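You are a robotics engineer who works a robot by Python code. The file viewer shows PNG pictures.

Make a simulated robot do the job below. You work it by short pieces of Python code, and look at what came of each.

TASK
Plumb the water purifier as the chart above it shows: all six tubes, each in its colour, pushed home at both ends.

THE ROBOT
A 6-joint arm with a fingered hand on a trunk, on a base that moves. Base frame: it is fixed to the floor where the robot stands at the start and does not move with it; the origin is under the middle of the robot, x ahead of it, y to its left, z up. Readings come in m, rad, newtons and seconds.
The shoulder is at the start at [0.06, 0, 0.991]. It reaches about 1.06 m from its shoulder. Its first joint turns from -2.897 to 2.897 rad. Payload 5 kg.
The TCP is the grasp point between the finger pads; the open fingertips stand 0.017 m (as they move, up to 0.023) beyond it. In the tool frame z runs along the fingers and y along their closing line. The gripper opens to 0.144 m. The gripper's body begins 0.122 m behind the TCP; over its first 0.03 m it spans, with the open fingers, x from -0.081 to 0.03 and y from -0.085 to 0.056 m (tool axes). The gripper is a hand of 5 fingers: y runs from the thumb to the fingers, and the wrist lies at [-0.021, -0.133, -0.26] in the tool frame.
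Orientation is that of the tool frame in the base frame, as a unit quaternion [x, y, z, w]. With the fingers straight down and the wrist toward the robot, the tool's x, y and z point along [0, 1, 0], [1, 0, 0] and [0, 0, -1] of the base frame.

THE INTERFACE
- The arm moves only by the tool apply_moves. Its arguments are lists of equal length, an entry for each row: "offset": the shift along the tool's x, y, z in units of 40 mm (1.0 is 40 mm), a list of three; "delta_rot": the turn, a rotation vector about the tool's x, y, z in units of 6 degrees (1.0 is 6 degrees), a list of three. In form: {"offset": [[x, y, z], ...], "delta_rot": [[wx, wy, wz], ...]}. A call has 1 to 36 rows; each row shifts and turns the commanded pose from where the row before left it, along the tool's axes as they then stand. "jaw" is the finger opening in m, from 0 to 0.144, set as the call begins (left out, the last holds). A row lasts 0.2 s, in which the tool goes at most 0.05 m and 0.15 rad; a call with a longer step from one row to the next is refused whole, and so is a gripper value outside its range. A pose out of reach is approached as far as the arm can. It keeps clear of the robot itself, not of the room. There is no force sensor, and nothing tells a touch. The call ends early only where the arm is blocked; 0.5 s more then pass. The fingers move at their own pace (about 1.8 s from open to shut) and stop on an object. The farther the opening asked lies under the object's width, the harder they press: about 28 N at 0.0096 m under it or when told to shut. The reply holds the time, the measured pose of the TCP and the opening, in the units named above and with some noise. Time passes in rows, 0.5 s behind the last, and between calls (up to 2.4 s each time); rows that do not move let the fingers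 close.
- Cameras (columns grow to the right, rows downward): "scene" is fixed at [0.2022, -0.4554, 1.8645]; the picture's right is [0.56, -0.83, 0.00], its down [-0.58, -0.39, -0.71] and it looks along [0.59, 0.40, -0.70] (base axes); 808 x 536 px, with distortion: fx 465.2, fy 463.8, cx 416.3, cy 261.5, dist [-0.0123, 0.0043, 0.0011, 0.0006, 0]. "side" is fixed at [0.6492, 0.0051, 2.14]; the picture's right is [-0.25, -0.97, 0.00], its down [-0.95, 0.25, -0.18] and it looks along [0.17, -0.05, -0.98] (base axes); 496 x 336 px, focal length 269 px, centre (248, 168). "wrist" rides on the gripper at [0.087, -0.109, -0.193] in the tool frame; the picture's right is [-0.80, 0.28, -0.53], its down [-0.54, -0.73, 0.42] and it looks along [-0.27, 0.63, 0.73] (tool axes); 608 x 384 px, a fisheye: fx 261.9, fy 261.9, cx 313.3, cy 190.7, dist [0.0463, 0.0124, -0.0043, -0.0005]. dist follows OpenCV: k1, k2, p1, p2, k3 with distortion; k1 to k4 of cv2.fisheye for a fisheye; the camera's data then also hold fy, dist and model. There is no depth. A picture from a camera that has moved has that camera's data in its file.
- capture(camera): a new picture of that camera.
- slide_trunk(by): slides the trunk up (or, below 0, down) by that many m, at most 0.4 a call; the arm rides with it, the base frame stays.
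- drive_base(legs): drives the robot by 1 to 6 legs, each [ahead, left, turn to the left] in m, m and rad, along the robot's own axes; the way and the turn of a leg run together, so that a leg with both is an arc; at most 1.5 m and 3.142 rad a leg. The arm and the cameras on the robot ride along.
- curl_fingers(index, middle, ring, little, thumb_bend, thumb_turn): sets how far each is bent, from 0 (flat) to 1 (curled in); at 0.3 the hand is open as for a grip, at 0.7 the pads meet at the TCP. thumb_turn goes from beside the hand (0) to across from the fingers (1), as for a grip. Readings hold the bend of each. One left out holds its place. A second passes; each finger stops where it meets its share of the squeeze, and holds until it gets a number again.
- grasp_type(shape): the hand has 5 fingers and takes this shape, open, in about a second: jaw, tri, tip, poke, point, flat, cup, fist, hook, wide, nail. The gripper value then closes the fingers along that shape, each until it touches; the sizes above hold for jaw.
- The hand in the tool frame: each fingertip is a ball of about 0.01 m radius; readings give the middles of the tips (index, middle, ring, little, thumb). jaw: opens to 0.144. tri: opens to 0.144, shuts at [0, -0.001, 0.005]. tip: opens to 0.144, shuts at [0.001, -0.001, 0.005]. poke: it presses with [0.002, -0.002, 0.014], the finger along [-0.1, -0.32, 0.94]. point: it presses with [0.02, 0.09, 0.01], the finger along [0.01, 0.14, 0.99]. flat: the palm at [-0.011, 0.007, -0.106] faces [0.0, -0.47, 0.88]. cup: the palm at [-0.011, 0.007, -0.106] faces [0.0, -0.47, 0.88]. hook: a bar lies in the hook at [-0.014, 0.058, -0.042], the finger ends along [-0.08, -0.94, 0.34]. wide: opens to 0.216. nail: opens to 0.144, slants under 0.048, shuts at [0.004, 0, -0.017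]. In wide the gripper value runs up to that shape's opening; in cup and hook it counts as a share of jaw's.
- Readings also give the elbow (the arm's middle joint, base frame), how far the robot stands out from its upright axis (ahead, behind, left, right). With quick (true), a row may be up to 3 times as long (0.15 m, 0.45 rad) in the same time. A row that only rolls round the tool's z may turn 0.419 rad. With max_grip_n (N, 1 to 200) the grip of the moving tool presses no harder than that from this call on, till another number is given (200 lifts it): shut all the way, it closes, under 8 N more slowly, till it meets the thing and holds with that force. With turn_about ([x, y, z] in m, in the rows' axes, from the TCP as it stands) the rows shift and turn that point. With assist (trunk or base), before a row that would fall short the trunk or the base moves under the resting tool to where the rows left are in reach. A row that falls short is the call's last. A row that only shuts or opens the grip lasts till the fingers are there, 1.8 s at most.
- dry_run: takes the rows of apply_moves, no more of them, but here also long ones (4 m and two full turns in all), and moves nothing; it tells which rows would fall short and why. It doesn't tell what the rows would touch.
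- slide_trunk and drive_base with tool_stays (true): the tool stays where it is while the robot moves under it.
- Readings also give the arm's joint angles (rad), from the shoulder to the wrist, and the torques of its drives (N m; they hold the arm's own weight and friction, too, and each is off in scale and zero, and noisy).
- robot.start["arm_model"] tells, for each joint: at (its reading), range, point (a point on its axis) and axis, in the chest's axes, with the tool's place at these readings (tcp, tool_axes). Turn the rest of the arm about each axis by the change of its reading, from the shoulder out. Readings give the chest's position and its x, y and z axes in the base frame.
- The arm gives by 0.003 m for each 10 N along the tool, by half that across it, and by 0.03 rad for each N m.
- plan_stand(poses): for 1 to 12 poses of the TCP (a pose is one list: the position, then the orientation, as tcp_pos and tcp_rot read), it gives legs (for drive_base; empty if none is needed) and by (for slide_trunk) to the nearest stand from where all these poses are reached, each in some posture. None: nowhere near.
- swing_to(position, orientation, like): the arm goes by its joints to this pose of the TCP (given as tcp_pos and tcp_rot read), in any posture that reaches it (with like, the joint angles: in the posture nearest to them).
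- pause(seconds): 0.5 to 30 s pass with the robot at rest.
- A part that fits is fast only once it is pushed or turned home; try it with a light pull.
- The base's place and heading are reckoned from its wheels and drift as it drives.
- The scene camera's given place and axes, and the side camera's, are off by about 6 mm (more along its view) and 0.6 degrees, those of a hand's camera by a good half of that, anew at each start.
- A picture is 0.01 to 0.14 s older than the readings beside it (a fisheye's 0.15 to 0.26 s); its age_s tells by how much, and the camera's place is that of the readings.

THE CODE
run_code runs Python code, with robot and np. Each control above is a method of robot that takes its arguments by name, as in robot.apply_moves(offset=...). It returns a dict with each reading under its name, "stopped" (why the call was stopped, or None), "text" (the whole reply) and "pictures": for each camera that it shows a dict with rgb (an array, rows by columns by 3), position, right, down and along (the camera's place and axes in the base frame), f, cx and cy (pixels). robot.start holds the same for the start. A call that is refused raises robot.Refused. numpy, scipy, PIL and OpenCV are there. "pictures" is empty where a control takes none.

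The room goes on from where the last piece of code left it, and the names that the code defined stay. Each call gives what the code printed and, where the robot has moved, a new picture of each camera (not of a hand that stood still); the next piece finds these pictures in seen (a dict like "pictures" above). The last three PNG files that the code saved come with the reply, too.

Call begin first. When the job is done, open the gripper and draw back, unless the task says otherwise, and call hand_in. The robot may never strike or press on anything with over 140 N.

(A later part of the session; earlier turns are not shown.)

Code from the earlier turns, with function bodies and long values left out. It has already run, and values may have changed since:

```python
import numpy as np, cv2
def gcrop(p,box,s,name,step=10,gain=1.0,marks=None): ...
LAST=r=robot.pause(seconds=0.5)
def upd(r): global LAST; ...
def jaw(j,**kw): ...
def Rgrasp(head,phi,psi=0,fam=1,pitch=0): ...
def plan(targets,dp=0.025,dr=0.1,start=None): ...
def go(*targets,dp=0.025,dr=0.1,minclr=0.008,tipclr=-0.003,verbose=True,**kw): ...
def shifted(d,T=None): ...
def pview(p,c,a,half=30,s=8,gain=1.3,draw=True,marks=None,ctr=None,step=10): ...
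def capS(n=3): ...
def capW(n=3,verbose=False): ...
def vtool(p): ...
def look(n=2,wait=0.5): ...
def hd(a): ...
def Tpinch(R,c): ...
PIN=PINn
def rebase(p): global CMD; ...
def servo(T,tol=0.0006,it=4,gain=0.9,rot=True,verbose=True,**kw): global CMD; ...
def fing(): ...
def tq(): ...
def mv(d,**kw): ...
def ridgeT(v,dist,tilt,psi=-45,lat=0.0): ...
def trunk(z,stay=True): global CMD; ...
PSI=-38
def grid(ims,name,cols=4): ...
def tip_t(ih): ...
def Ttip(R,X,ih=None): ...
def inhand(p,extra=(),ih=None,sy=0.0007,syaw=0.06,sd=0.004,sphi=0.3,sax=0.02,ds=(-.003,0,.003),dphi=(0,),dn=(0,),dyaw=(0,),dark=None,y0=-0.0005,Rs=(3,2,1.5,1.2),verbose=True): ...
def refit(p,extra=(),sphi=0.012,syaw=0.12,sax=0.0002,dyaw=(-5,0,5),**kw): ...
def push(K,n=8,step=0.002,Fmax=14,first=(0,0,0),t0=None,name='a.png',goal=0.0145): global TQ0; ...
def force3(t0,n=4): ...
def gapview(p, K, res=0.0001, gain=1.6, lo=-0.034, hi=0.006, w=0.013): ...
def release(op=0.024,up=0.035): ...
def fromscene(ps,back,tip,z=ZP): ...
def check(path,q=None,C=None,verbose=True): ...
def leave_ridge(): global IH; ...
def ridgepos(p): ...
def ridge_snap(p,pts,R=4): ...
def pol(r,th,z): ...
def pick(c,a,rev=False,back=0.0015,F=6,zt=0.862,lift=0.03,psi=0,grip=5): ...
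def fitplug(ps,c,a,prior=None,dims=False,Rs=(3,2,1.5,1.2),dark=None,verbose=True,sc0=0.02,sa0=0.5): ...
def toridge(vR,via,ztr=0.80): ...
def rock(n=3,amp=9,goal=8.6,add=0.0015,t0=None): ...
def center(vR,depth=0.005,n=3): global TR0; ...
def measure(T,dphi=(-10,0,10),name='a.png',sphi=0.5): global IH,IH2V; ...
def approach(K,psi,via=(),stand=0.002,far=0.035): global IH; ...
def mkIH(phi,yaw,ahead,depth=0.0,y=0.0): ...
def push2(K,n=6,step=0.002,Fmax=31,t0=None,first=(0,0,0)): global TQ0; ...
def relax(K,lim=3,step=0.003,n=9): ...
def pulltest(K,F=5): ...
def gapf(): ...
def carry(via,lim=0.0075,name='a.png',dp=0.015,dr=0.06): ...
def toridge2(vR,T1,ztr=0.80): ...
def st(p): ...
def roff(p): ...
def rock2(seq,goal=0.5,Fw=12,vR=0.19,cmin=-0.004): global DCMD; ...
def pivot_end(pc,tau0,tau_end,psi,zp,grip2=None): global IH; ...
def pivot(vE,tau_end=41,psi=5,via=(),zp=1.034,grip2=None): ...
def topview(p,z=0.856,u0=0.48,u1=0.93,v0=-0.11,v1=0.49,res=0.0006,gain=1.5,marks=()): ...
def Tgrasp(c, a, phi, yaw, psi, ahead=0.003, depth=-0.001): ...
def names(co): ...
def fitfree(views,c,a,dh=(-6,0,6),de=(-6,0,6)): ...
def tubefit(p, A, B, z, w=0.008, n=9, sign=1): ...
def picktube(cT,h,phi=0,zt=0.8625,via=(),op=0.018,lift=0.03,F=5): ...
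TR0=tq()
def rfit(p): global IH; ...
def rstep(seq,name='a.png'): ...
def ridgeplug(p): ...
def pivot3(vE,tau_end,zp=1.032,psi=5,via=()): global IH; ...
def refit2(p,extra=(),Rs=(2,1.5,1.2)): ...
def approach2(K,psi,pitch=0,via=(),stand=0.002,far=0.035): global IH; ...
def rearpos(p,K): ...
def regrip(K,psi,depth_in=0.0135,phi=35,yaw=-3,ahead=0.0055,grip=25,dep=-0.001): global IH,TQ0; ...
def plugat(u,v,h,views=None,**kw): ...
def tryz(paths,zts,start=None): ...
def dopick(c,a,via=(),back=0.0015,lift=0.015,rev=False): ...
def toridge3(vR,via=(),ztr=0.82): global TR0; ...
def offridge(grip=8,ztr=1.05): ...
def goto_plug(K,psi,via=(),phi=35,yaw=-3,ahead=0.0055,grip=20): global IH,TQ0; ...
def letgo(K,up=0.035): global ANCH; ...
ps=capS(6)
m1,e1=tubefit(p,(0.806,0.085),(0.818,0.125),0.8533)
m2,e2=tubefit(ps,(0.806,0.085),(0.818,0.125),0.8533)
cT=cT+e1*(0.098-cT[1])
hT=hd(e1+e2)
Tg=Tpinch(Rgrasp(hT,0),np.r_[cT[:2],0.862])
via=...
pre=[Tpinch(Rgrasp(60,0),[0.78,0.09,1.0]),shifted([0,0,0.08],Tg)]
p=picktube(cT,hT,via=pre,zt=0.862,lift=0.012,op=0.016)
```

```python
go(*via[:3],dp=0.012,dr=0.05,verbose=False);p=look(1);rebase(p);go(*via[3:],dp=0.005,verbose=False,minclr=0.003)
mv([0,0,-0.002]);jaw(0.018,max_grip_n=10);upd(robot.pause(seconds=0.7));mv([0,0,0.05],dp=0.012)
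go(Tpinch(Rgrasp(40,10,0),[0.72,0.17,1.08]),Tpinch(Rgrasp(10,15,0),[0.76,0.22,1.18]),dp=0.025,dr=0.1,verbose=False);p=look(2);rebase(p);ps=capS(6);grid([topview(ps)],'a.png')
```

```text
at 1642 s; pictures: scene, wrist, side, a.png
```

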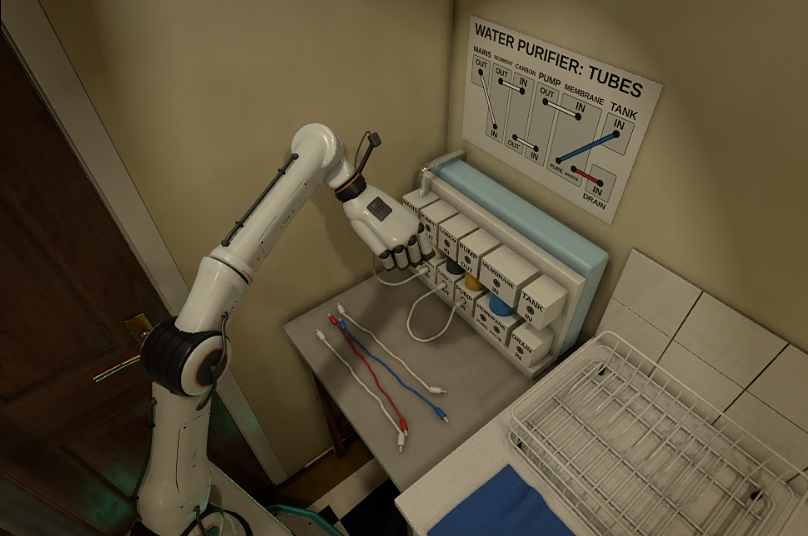

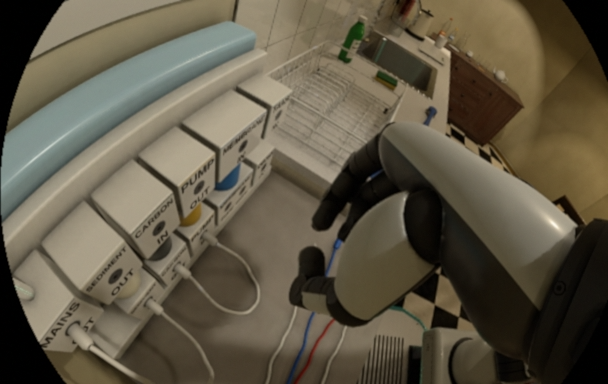

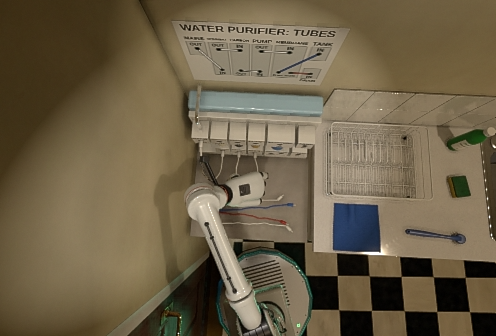

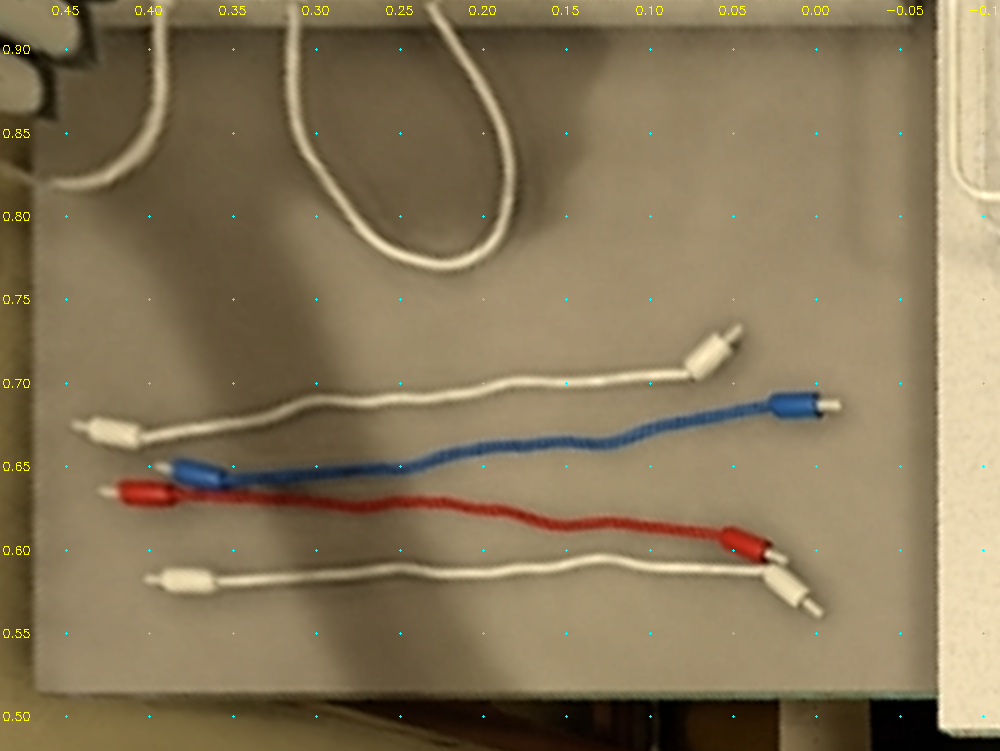

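```python
c,a=plugat(0.687,0.012,-90);grid([pview(ps,c,a,16,10,gain=1.5)],'a.png')
Tg=Tpinch(Rgrasp(hd(a),0),np.r_[c[:2],0.862])
pre=[Tpinch(Rgrasp(-40,10,0),[0.69,0.10,1.08]),shifted([0,0.01,0.12],Tg)]
via=[Tpinch(Rgrasp(-85,8,0),[0.685,0.03,0.96]),Tpinch(Rgrasp(-55,22,0),[0.68,0.075,1.09]),Tpinch(Rgrasp(-10,35,0),[0.68,0.11,1.20]),Tpinch(Rgrasp(25,35,-3),[0.74,0.10,1.245]),Tpinch(Rgrasp(55,25,-15),[0.81,0.09,1.19])]
tryz(pre+[Tg]+via,(1.2,1.12,1.05,0.98))
```

```text
fit c [686.3  12.4 857.8] head -89.2 elev 0.0 score 52.0
1.2 slide err 0.0000 {'err': 0.0, 'margin': 0.46, 'maxdq': 0.08, 'minq6': 0.19, 'q': array([ 0.31,  0.1 ,  2.05, -1.56,  0.19,  2.08]), 'tips': (0.0017, 'itip', 'table', 38), 'body': (0.0087, 'iDIP', 'table', 38)}
1.12 slide err 0.0000 {'err': 0.0, 'margin': 0.55, 'maxdq': 0.1, 'minq6': 0.3, 'q': array([ 0.31,  0.01,  1.93, -0.76,  0.3 ,  1.21]), 'tips': (0.0017, 'itip', 'table', 38), 'body': (0.0087, 'iDIP', 'table', 38)}
1.05 slide err 0.0000 {'err': 0.0, 'margin': 0.28, 'maxdq': 0.1, 'minq6': 0.47, 'q': array([ 0.31, -0.03,  1.8 , -0.55,  0.47,  0.89]), 'tips': (0.0017, 'itip', 'table', 38), 'body': (0.0087, 'iDIP', 'table', 38)}
0.98 slide err 0.0000 {'err': 0.0568, 'margin': -2.76, 'maxdq': 0.2, 'minq6': 2.09, 'q': array([ 0.31, -0.03,  1.64, -3.28,  5.62, -2.09]), 'tips': (0.0017, 'itip', 'table', 38), 'body': (0.0087, 'iDIP', 'table', 38)}
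at 1642 s; pictures: a.png
```

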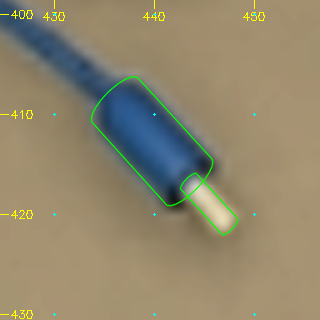

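```python
trunk(1.10);p=look(1);rebase(p);p,c,a=dopick(c,a,via=pre,back=0.002,lift=0.012);print(gapf())
```

```text
trunk 1.0985 [0.76  0.217 1.16 ] [-0.14, 0.307, 0.0, 1.401, -1.22, 1.716, 1.504]
at [0.6874 0.0152 0.895 ] err mm/deg [ 1.6 -2.7 -0. ] [0.   0.   0.03] open 0.0239
fit c [686.7  11.7 857.8] head -91.5 elev 0.0 score 38.4
ports 0 diff [ 0.4 -0.8 -0. ]
servo 2 left mm [-0.3  0.3  1.3] deg [-0.18  0.3  -0.02] ports 0
down 5 F 8.0 seen [-1.2  0.  -1.5]
shut open 0.0120 idx [0.0048, 0.0139, -0.017] th [0.0025, -0.0168, -0.0179] tq [0.12, -30.27, -1.12, -10.35, 0.24, 0.48, -0.15]
held? open 0.0100 idx [0.0057, 0.0147, -0.0153] th [0.003, -0.0161, -0.0172] tq [-0.26, -32.15, -0.9, -11.9, -0.16, 1.49, 0.17]
10.8
at 1666 s; pictures: scene, wrist, side, b.png, a.png
```

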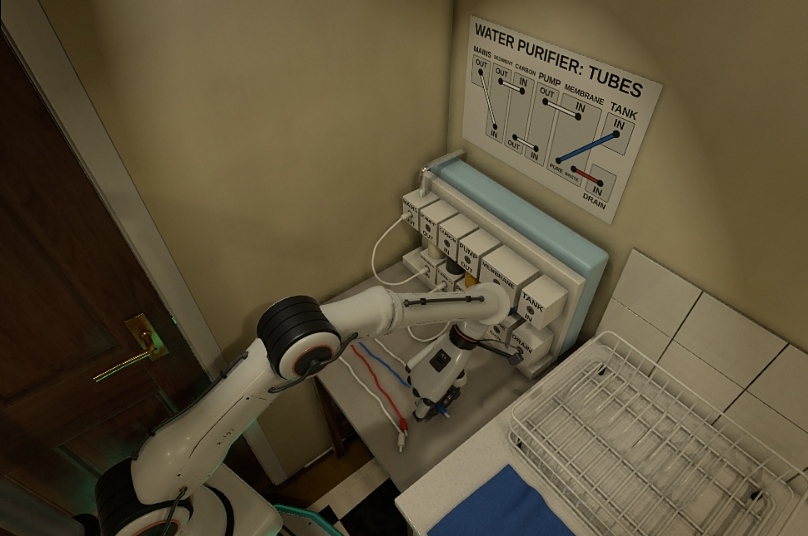

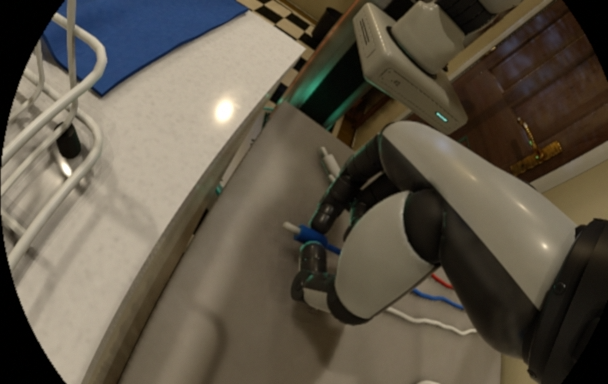

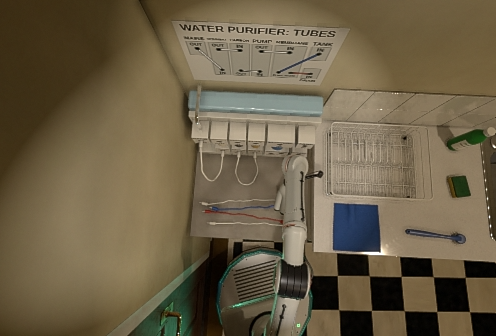

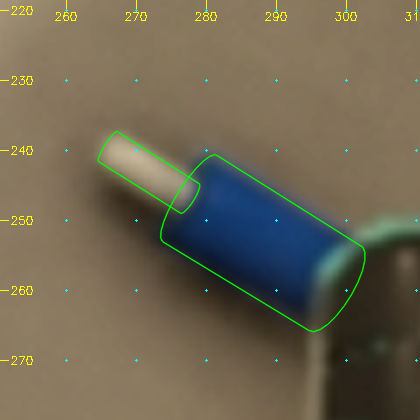

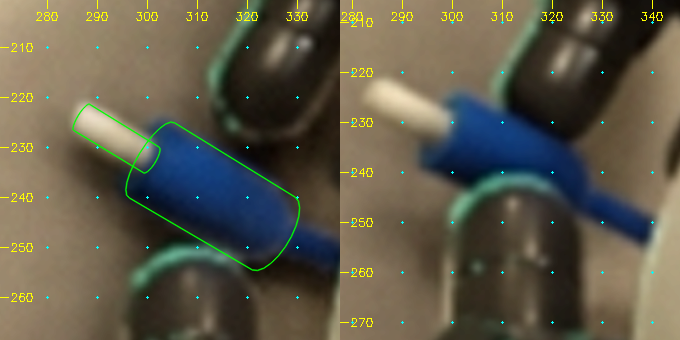

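```python
ok=carry(via[:3],lim=0.007,name='b.png',dp=0.02,dr=0.09)
```

```text
open 0.0093 gap 11.8 [0.684 0.031 0.943]
open 0.0094 gap 11.8 [0.681 0.072 1.073]
open 0.0093 gap 11.8 [0.687 0.108 1.184]
at 1673 s; pictures: scene, wrist, side, b.png
```

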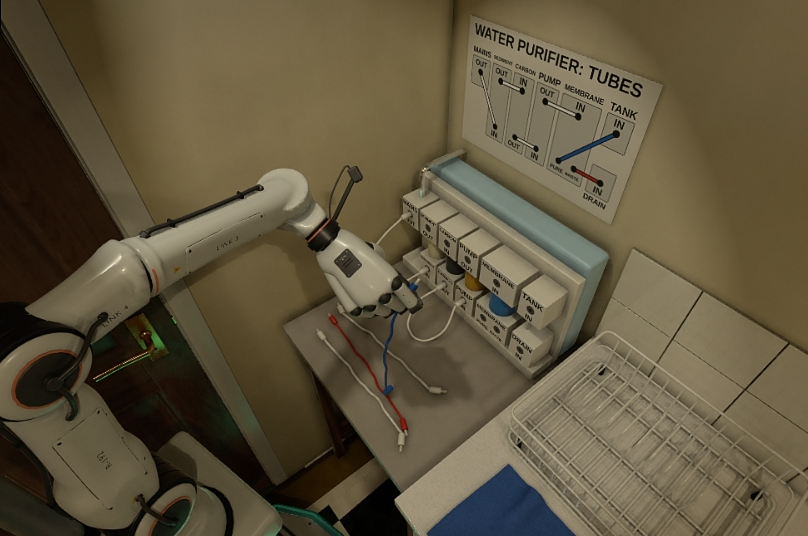

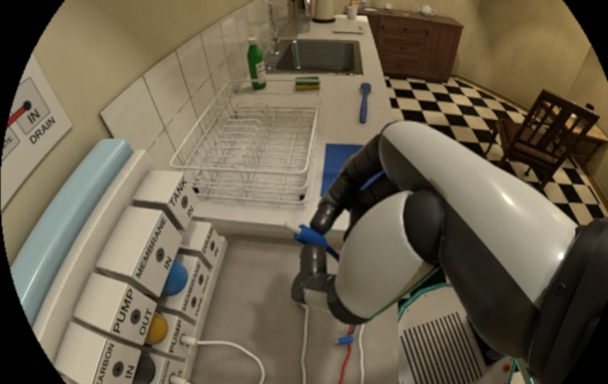

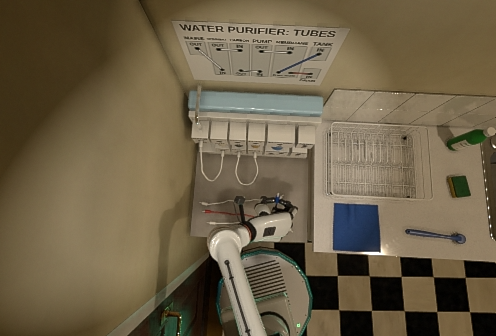

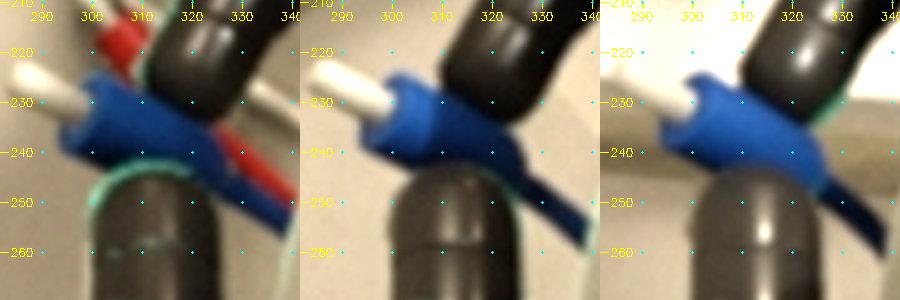

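```python
vR=0.105
ok=carry([Tpinch(Rgrasp(0,35,0),[0.69,0.11,1.25])]+via[3:]+[Tpinch(Rgrasp(62,20,-20),[0.83,0.095,1.15])],lim=0.007,name='b.png',dp=0.025,dr=0.09)
tryz([ridgeT(vR,0.05,6,PSI),ridgeT(vR,0.007,-5,PSI),ridgeT(vR,0.007,25,PSI)],(0.86,0.8))
if ok:
    p=toridge3(vR,ztr=0.80);IH=mkIH(-8,0,0.003,0.004);p=rstep([(0,12,vR),(0,8,vR)])
```

```text
open 0.0086 gap 11.8 [0.697 0.11  1.234]
open 0.0086 gap 11.8 [0.747 0.102 1.229]
open 0.0093 gap 9.8 [0.816 0.091 1.174]
open 0.0086 gap 11.1 [0.837 0.094 1.134]
0.86 slide err 0.0000 {'err': 0.0, 'margin': 1.13, 'maxdq': 0.31, 'minq6': 0.27, 'q': array([ 0.52,  0.26,  1.38,  1.13,  0.66, -1.21]), 'tips': (0.0094, 'itip', 'pur', 12), 'body': (0.02, 'lPIP', 'pur', 21)}
0.8 slide err 0.0000 {'err': 0.0, 'margin': 1.14, 'maxdq': 0.19, 'minq6': 0.45, 'q': array([ 0.52,  0.28,  1.21,  0.91,  0.73, -0.97]), 'tips': (0.0094, 'itip', 'pur', 12), 'body': (0.02, 'lPIP', 'pur', 21)}
trunk 0.7996 [0.834 0.093 1.138] [0.305, 0.098, 0.0, 1.152, -0.464, 1.002, 0.328]
servo 1 left mm [ 0.7 -0.4 -0.3] deg [-0.28  0.3  -0.12] ports 5
open 0.0083 idx [0.0049, 0.0127, -0.0168] th [0.0033, -0.016, -0.0175] tq [-0.5, -25.35, -1.28, -18.23, 0.27, -3.17, 0.1] 8.7
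tilt 0 cmd 12.0: d 14.9 lat -0.1 v 105.5 open 9.2 gap 8.7 | in hand c [ 11.1  -0.9 -15.4] phi -22.9 yaw 2.8 depth 4.5 ahead 6.4 score 24.6
tilt 0 cmd 8.0: d 14.0 lat 0.8 v 105.5 open 9.8 gap 9.3 | in hand c [ 12.   -1.8 -16.6] phi -31.1 yaw 1.4 depth 4.8 ahead 7.0 score 27.3
at 1698 s; pictures: scene, wrist, side, b.png, a.png
```

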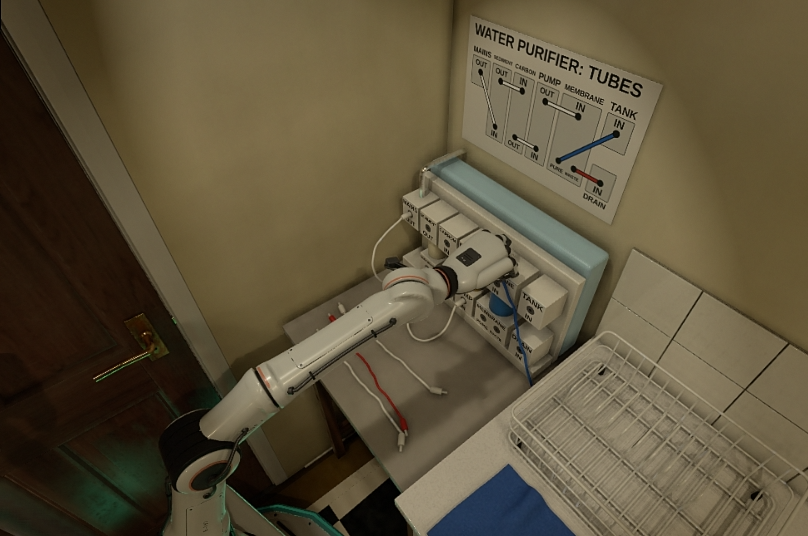

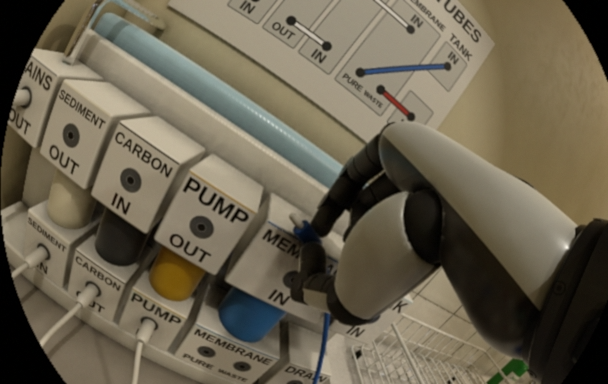

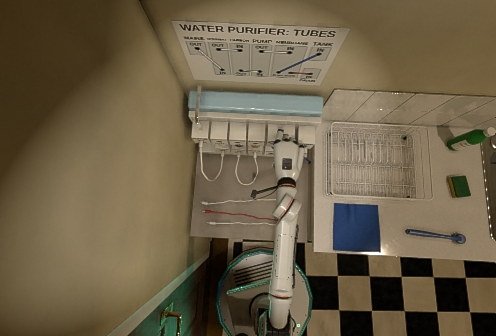

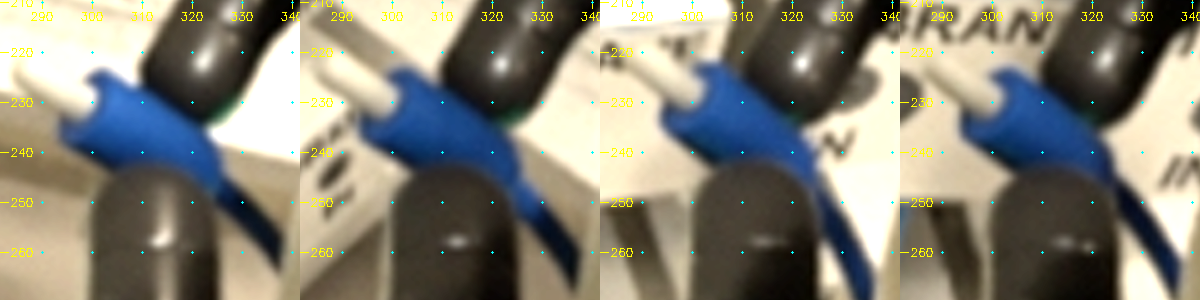

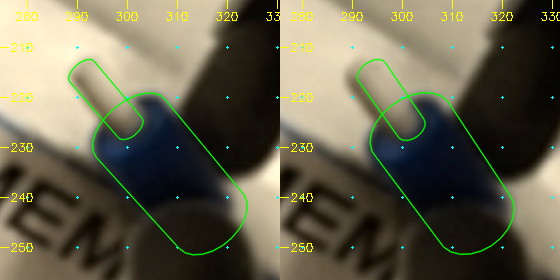

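```python
p=rstep([(-8,9,vR+0.003),(-14,8.5,vR+0.007),(-8,8,vR+0.010)]);grid([pview(p,*ridgeplug(p),28,6,gain=1.4)],'b.png')
```

```text
tilt -8 cmd 9.0: d 14.0 lat -0.0 v 107.9 open 9.7 gap 9.3 | in hand c [ 11.7  -1.8 -15.9] phi -25.7 yaw -0.9 depth 4.5 ahead 6.9 score 25.8
tilt -14 cmd 8.5: d 11.9 lat -0.3 v 112.6 open 9.0 gap 8.5 | in hand c [  9.6  -1.4 -14.9] phi -21.1 yaw 1.2 depth 4.2 ahead 5.0 score 22.5
tilt -8 cmd 8.0: d 12.1 lat -0.7 v 114.9 open 9.4 gap 8.5 | in hand c [ 11.1  -1.5 -15.1] phi -20.5 yaw -2.8 depth 4.5 ahead 6.5 score 26.3
at 1703 s; pictures: scene, wrist, side, a.png, b.png
```

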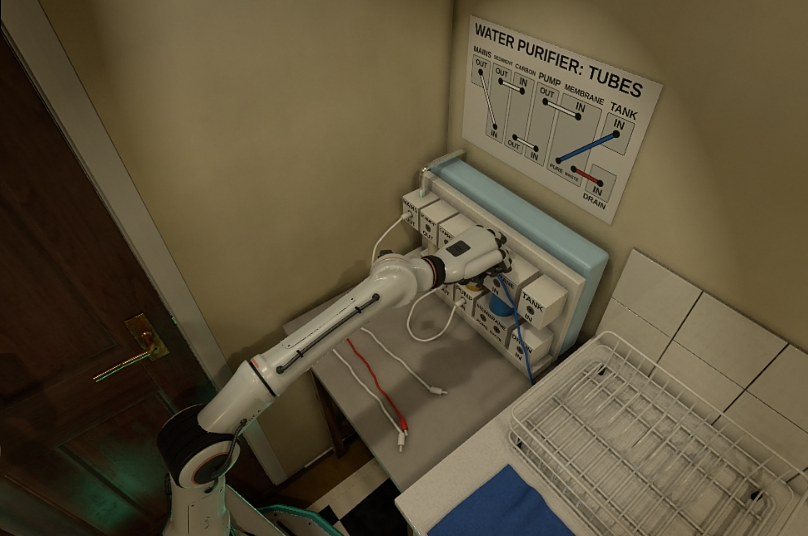

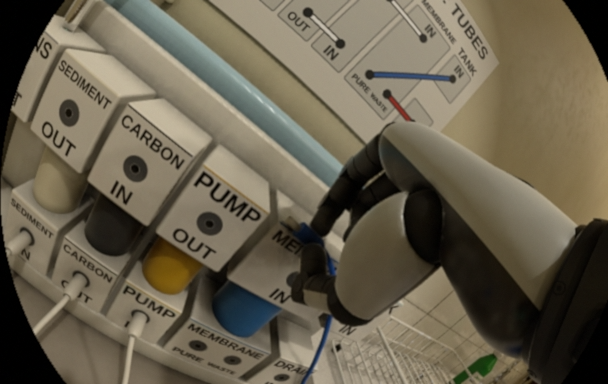

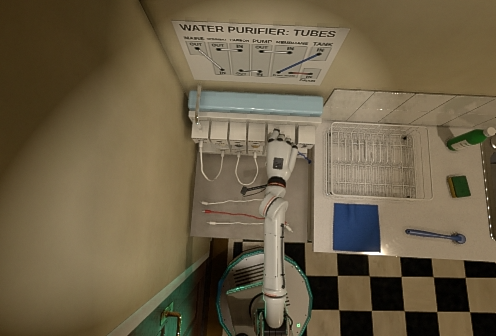

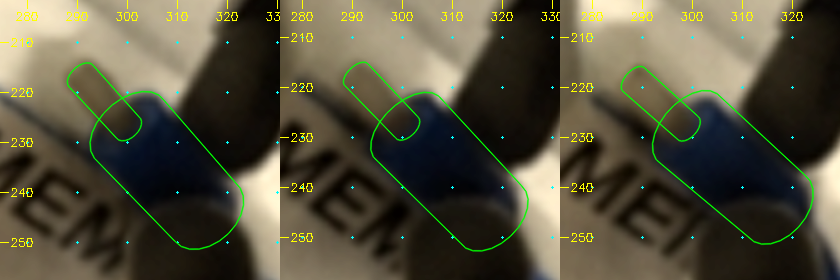

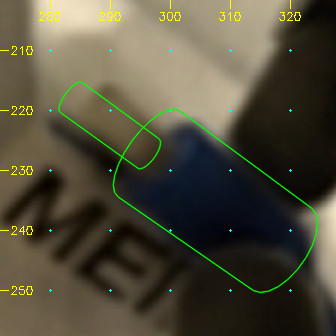

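```python
def rstep(seq,name='a.png',gain=1.5):
    ims=[];raw=[]
    for tl,dc,vR in seq:
        go(ridgeT(vR,dc/1000,tl,PSI),minclr=-0.015,tipclr=-0.02,verbose=False,dr=0.04,dp=0.002);p=look(3,0.5);d=ridgepos(p)
        print('tilt %.0f cmd %.1f: d %.1f lat %.1f v %.1f open %.1f gap %.1f |'%(tl,dc,d[0],d[1],(vtool(p)@np.r_[PIN,1])[1]*1000,LAST['opening']*1000,gapf()),end=' ');ims.append(rfit(p));raw.append(gcrop(p,(275,205,331,261),5,None,gain=gain))
        if gapf()<2.5: print('LOST?');break
        if d[0]<7.6: print('deep enough');break
    grid(ims+raw,name,len(ims));return p
p=rstep([(0,7,vR+0.013),(8,6.5,vR+0.016),(15,6,vR+0.018)],gain=2.2)
```

```text
tilt 0 cmd 7.0: d 11.2 lat -0.6 v 117.8 open 9.7 gap 10.1 | in hand c [ 13.6  -2.4 -14.5] phi -15.9 yaw -7.3 depth 5.2 ahead 9.2 score 23.6
tilt 8 cmd 6.5: d 9.5 lat -0.4 v 119.6 open 10.5 gap 10.5 | in hand c [  9.8  -2.7 -15.2] phi -14.1 yaw -8.5 depth 3.3 ahead 5.9 score 24.8
tilt 15 cmd 6.0: d 7.9 lat -0.5 v 122.5 open 10.8 gap 10.5 | in hand c [  9.5  -2.5 -18.3] phi -18.0 yaw -5.9 depth 0.6 ahead 6.3 score 27.1
at 1708 s; pictures: scene, wrist, side, a.png
```

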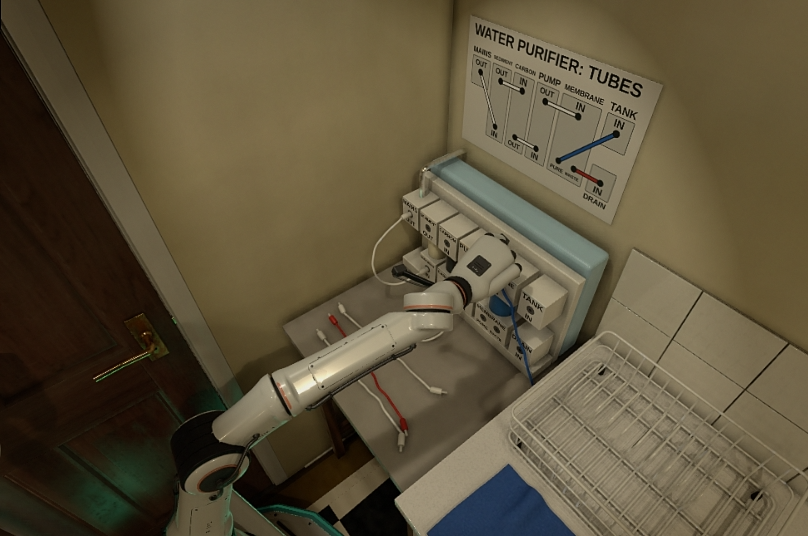

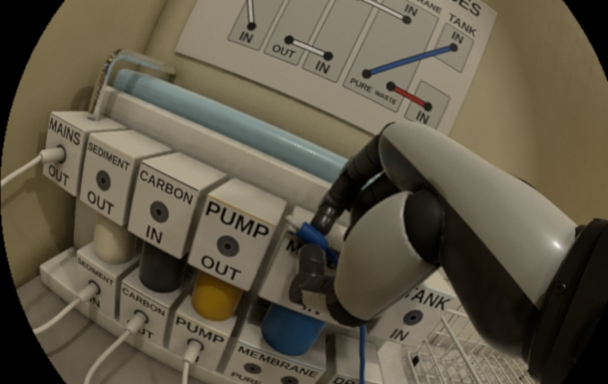

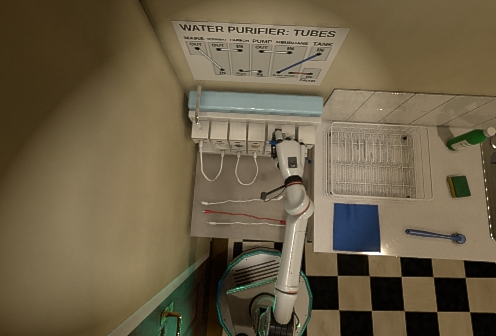

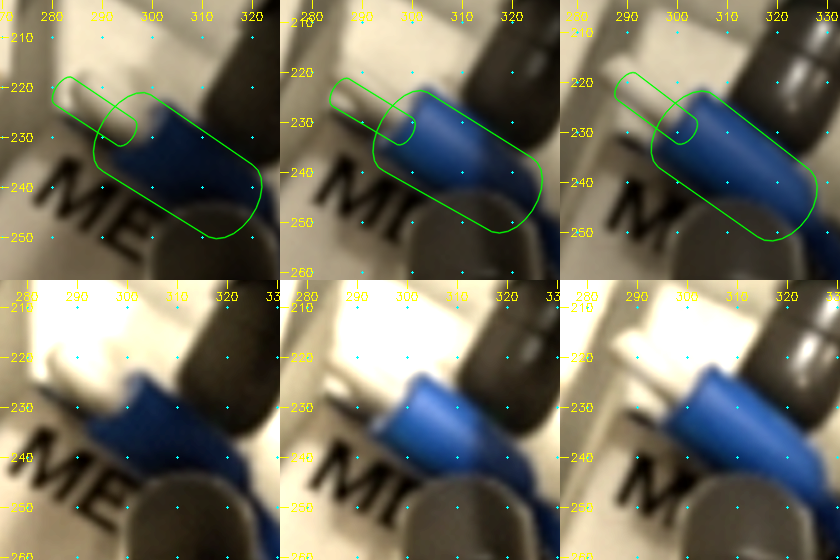

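```python
offridge()
go(Tpinch(Rgrasp(50,28,-10),[0.82,0.11,1.13]),dp=0.02,dr=0.08,verbose=False);trunk(1.05);p=look(1);rebase(p)
go(Tpinch(Rgrasp(10,38,3),[0.80,0.09,1.16]),Tpinch(Rgrasp(-5,36,3),[0.82,0.10,1.09]),dp=0.025,dr=0.08,verbose=False)
TM2=Tpinch(Rgrasp(-30,36,0),[0.835,0.11,1.04]);p=measure(TM2,dphi=(-12,-4,4))
```

```text
open 0.0091 idx [0.005, 0.0132, -0.0168] th [0.0038, -0.0157, -0.0177] tq [-0.17, -24.31, -1.43, -17.76, 1.36, -2.13, 0.07] 8.9
in hand c [  9.   -0.4 -17. ] phi -19.0 yaw -5.6 depth 1.8 ahead 5.1 score 30.7
trunk 1.0512 [0.825 0.111 1.115] [0.267, 0.042, 0.0, 1.857, -0.693, 0.429, 1.208]
open 0.0088 idx [0.005, 0.0127, -0.0162] th [0.0028, -0.0174, -0.0164] tq [-0.54, -31.57, -1.07, -13.82, -2.68, -0.62, -0.05] ports 3
in hand c [  8.7  -0.7 -16.8] phi -20.9 yaw -0.3 depth 2.0 ahead 4.7 score 79.7
at 1729 s; pictures: scene, wrist, side, b.png, a.png
```

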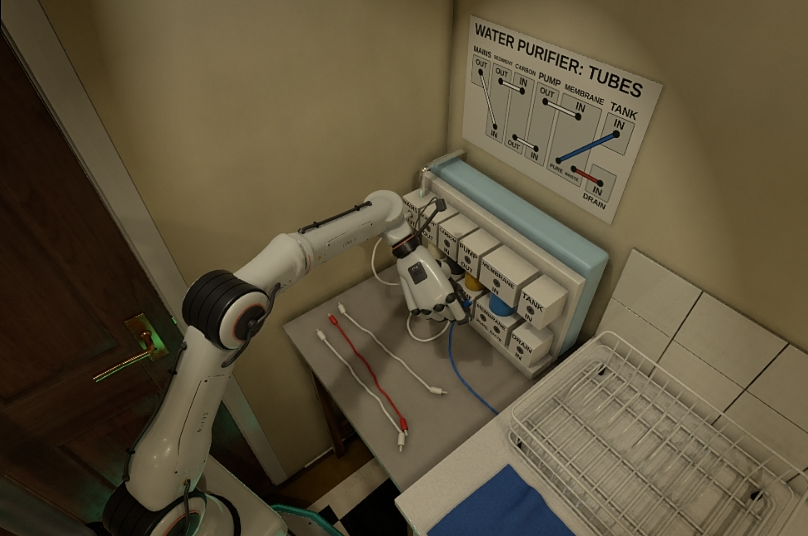

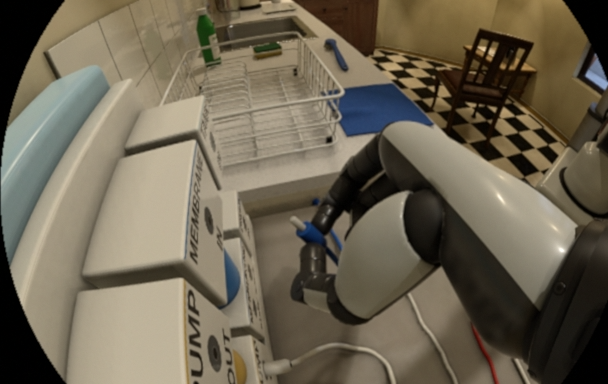

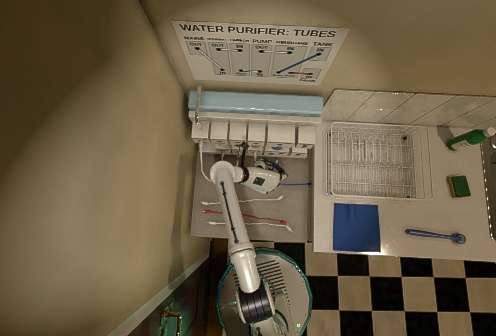

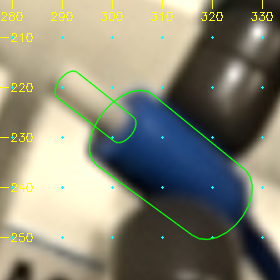

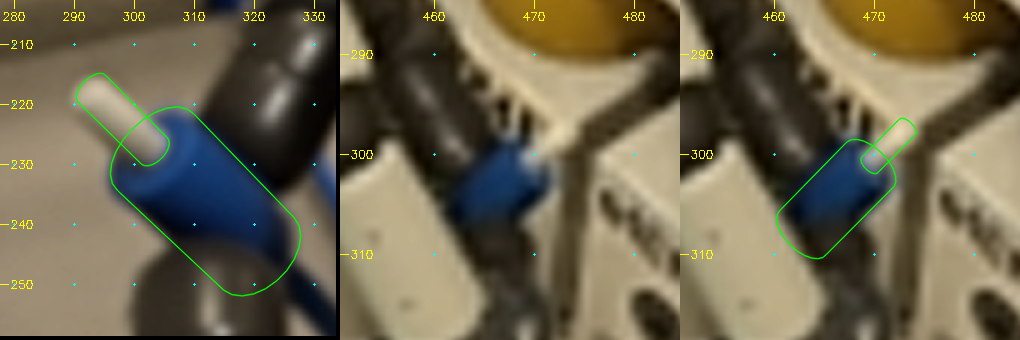

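```python
def ffit(p,dphi=(0,10,20)):
    global IH
    IH,c,a=inhand(p,ds=(0,),dphi=dphi,sphi=0.5,syaw=0.03,sd=0.003,sax=0.002,y0=(LAST['fingertips'][0][1]+LAST['fingertips'][4][1])/2+0.0009,sy=0.0005);return pview(p,c,a,28,5,gain=1.6)
def depth_of(ih): return float((ih[0]-PIN)@np.array([-ih[1][2],0,ih[1][0]]))/np.hypot(ih[1][0],ih[1][2])
def pivot4(vE,stages,tau0=12,psi=5,via=(),dmax=0.0036,dmin=-0.0038):
    Xe=np.array([0.9225,vE,1.030]);R1=Rgrasp(0,tau0,psi)
    Ta=Ttip(R1,Xe-[0.03,0,0]);go(*via,Ta,dp=0.015,dr=0.06,verbose=False);p=servo(Ta,it=2,tol=0.001);ims=[ffit(capW(2),(-6,0))]
    Tb=Ttip(R1,Xe);go(Tb,dp=0.008,minclr=0.002,tipclr=0.003,verbose=False);pc=(Tb@np.r_[PIN,1])[:3];L=(tip_t(IH)-PIN)@IH[1]
    for tau,zp in stages:
        pc=np.array([0.9235-np.sqrt(L**2-(1.034-zp)**2),vE,zp]);go(Tpinch(Rgrasp(0,tau,psi),pc),minclr=0.002,tipclr=0.0,verbose=False,dr=0.03,dp=0.003)
        p=look(2);print('tau',tau,'pinch',np.round((vtool(p)@np.r_[PIN,1])[:3],4),'open %.1f gap %.1f |'%(LAST['opening']*1000,gapf()),end=' ');ims.append(ffit(p))
        if not dmin<depth_of(IH)<dmax: print('depth drifting, stop');break
    mv([0,0,-0.004],dp=0.004);p=look(2);ims.append(ffit(p,(-6,0)));grid(ims,'b.png',6);mv([-0.04,0,0],dp=0.012)
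pivot4(0.125,[(14,1.027),(24,1.030),(33,1.031),(39,1.032)],via=[Tpinch(Rgrasp(-10,20,3),[0.845,0.12,1.03])])
p=measure(TM2,dphi=(-8,0,8))
```

```text
servo 0 left mm [-1.3 -0.2  0.4] deg [0.08 0.06 0.32] ports 0
in hand c [  8.5  -1.  -16.9] phi -20.7 yaw -1.0 depth 1.9 ahead 4.7 score 28.5
tau 14 pinch [0.893  0.1238 1.0272] open 8.7 gap 9.4 | in hand c [  9.3  -1.  -18.4] phi -19.0 yaw 0.1 depth 0.5 ahead 5.9 score 16.0
tau 24 pinch [0.8915 0.1242 1.0295] open 8.1 gap 8.7 | in hand c [  8.3  -0.5 -19.6] phi 9.9 yaw 1.5 depth -3.4 ahead 4.2 score 16.7
tau 33 pinch [0.8907 0.1254 1.0302] open 7.8 gap 8.7 | in hand c [  9.5  -0.5 -20.6] phi 24.2 yaw 0.1 depth -5.7 ahead 4.0 score 12.7
depth drifting, stop
in hand c [ 10.9  -0.7 -24.5] phi 30.4 yaw 0.7 depth -10.2 ahead 2.6 score 15.3
open 0.0079 idx [0.005, 0.0127, -0.0162] th [0.0025, -0.0159, -0.0165] tq [-1.19, -31.36, -1.47, -12.89, -2.71, -0.61, 0.0] ports 3
in hand c [ 11.1  -0.8 -24.7] phi 15.6 yaw -5.1 depth -9.5 ahead 5.2 score 55.6
at 1747 s; pictures: scene, wrist, side, b.png, a.png
```

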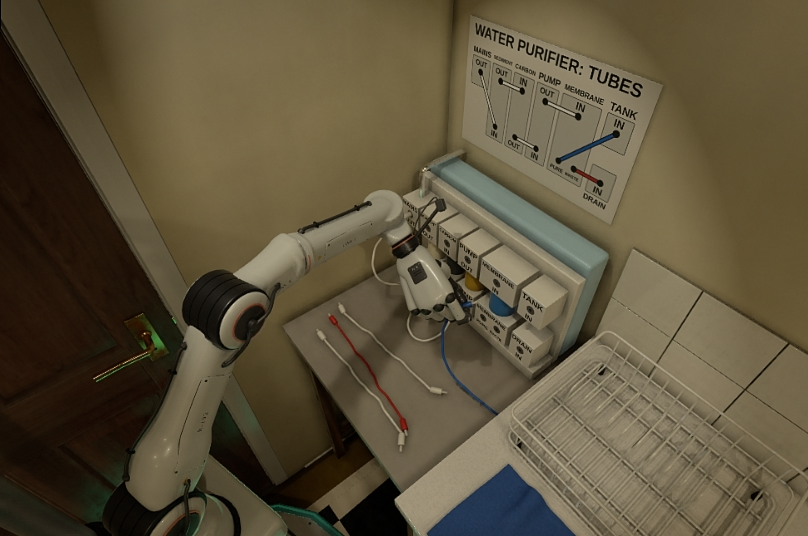

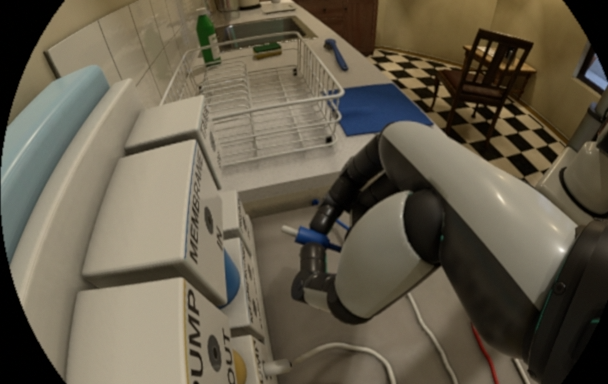

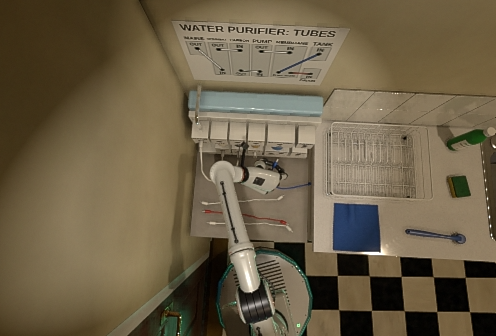

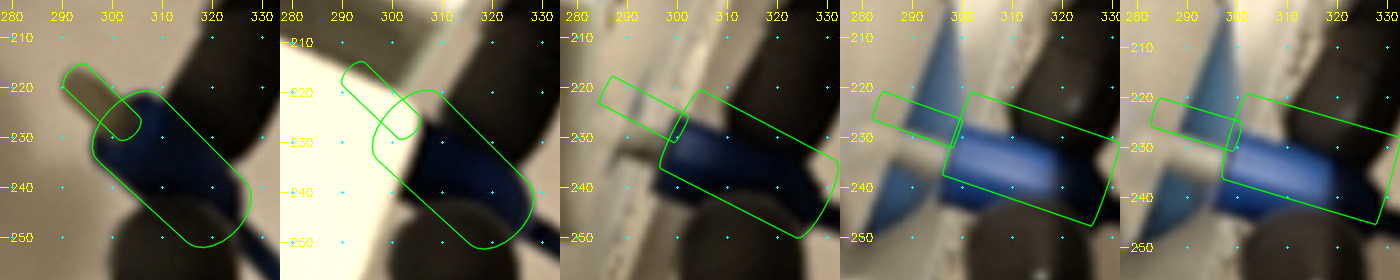

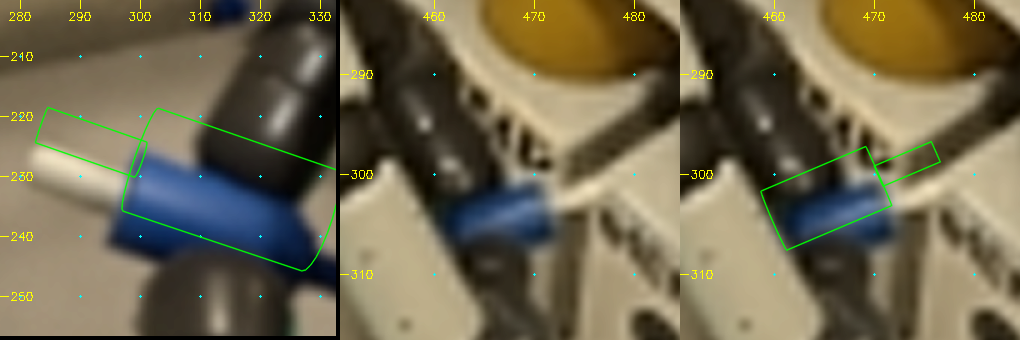

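```python
IH=mkIH(16,0,0.005,0.002,-0.0005);p=measure(TM2,dphi=(-8,0,8))
```

```text
open 0.0079 idx [0.005, 0.0127, -0.0162] th [0.0025, -0.0159, -0.0165] tq [-0.5, -31.07, -1.19, -13.66, -2.63, -0.55, -0.1] ports 3
in hand c [  6.7  -0.7 -12.8] phi 11.6 yaw -3.0 depth 3.5 ahead 4.0 score 75.5
at 1748 s; pictures: scene, wrist, side, a.png
```

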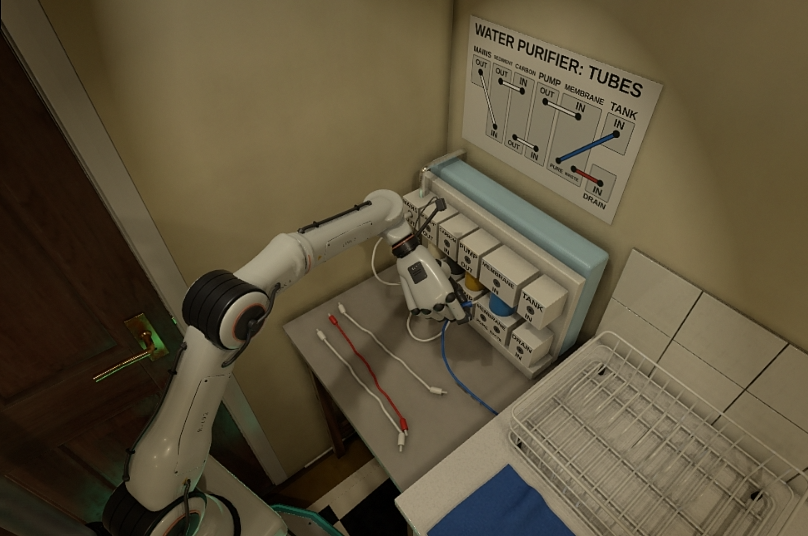

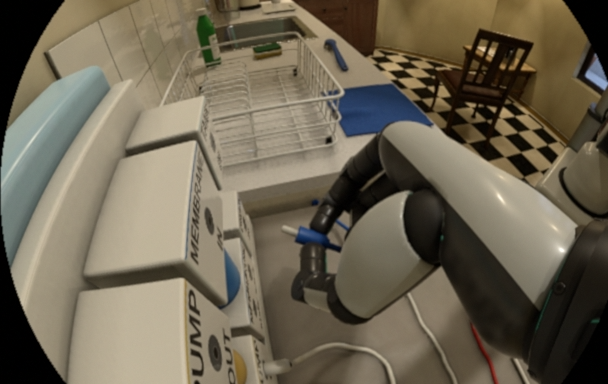

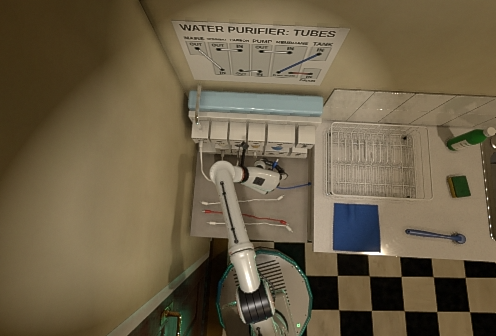

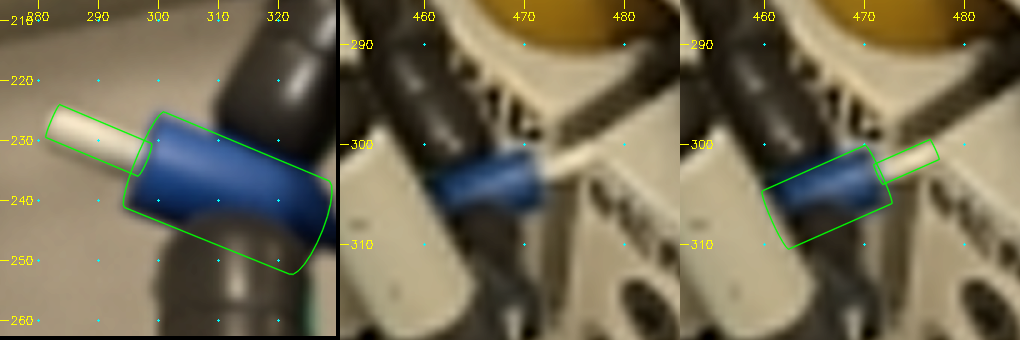

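```python
vR=0.19
via=[Tpinch(Rgrasp(0,38,0),[0.82,0.10,1.16]),Tpinch(Rgrasp(30,38,-3),[0.82,0.14,1.23]),Tpinch(Rgrasp(55,32,-15),[0.83,0.19,1.19]),Tpinch(Rgrasp(62,28,-20),[0.83,0.19,1.15])]
check(plan(via));ok=carry(via,lim=0.006,name='b.png',dp=0.025,dr=0.09)
def toridge3(vR,via=(),ztr=0.82,tl=0):
    global TR0
    trunk(ztr);go(*via,ridgeT(vR,0.05,tl+8,PSI),ridgeT(vR,0.028,tl,PSI),dp=0.02,dr=0.08,verbose=False);p=look(1);rebase(p)
    go(ridgeT(vR,0.018,tl,PSI),dp=0.01,dr=0.06,verbose=False);p=servo(ridgeT(vR,0.018,tl,PSI),it=1,minclr=0.002);print(fing(),'%.1f'%gapf());TR0=tq();return p
if ok:
    p=toridge3(vR,ztr=0.80,tl=5);IH=mkIH(0,0,0.004,0.0035);p=rstep([(5,11,vR),(5,7,vR+0.002),(13,6,vR+0.005)],gain=2)
```

```text
{'err': np.float64(0.0), 'margin': np.float64(0.67), 'maxdq': np.float64(0.16), 'minq6': np.float64(0.25), 'q': array([ 0.15,  0.04,  1.9 , -1.06,  0.25,  1.53]), 'tips': (0.0659, 'ttip', 'pur', 0), 'body': (0.0575, 'tIP', 'pur', 0)}
open 0.0079 gap 8.6 [0.828 0.1   1.144]
open 0.0079 gap 8.6 [0.827 0.143 1.214]
open 0.0079 gap 8.6 [0.837 0.192 1.174]
open 0.0079 gap 8.8 [0.838 0.191 1.135]
trunk 0.8016 [0.836 0.189 1.135] [0.161, 0.068, 0.0, 1.237, -0.492, 0.892, 0.569]
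servo 1 left mm [-0.   0.  -0.5] deg [0.06 0.03 0.19] ports 3
open 0.0074 idx [0.0037, 0.0135, -0.0158] th [0.0034, -0.0171, -0.0169] tq [0.07, -25.81, -1.19, -17.9, -0.06, -3.17, 0.03] 10.6
tilt 5 cmd 11.0: d 12.8 lat -0.0 v 190.0 open 7.8 gap 10.9 | in hand c [  8.3  -0.7 -13.8] phi -7.3 yaw 2.0 depth 3.8 ahead 4.3 score 28.8
tilt 5 cmd 7.0: d 11.0 lat 0.6 v 191.5 open 8.5 gap 10.0 | in hand c [  8.2  -1.6 -14.3] phi 2.1 yaw 1.4 depth 2.6 ahead 4.7 score 29.7
tilt 13 cmd 6.0: d 7.3 lat 1.1 v 194.9 open 6.2 gap 2.9 | in hand c [  7.9   0.  -17.6] phi -1.5 yaw 0.3 depth -0.5 ahead 4.4 score 35.1
deep enough
at 1778 s; pictures: scene, wrist, side, b.png, a.png
```

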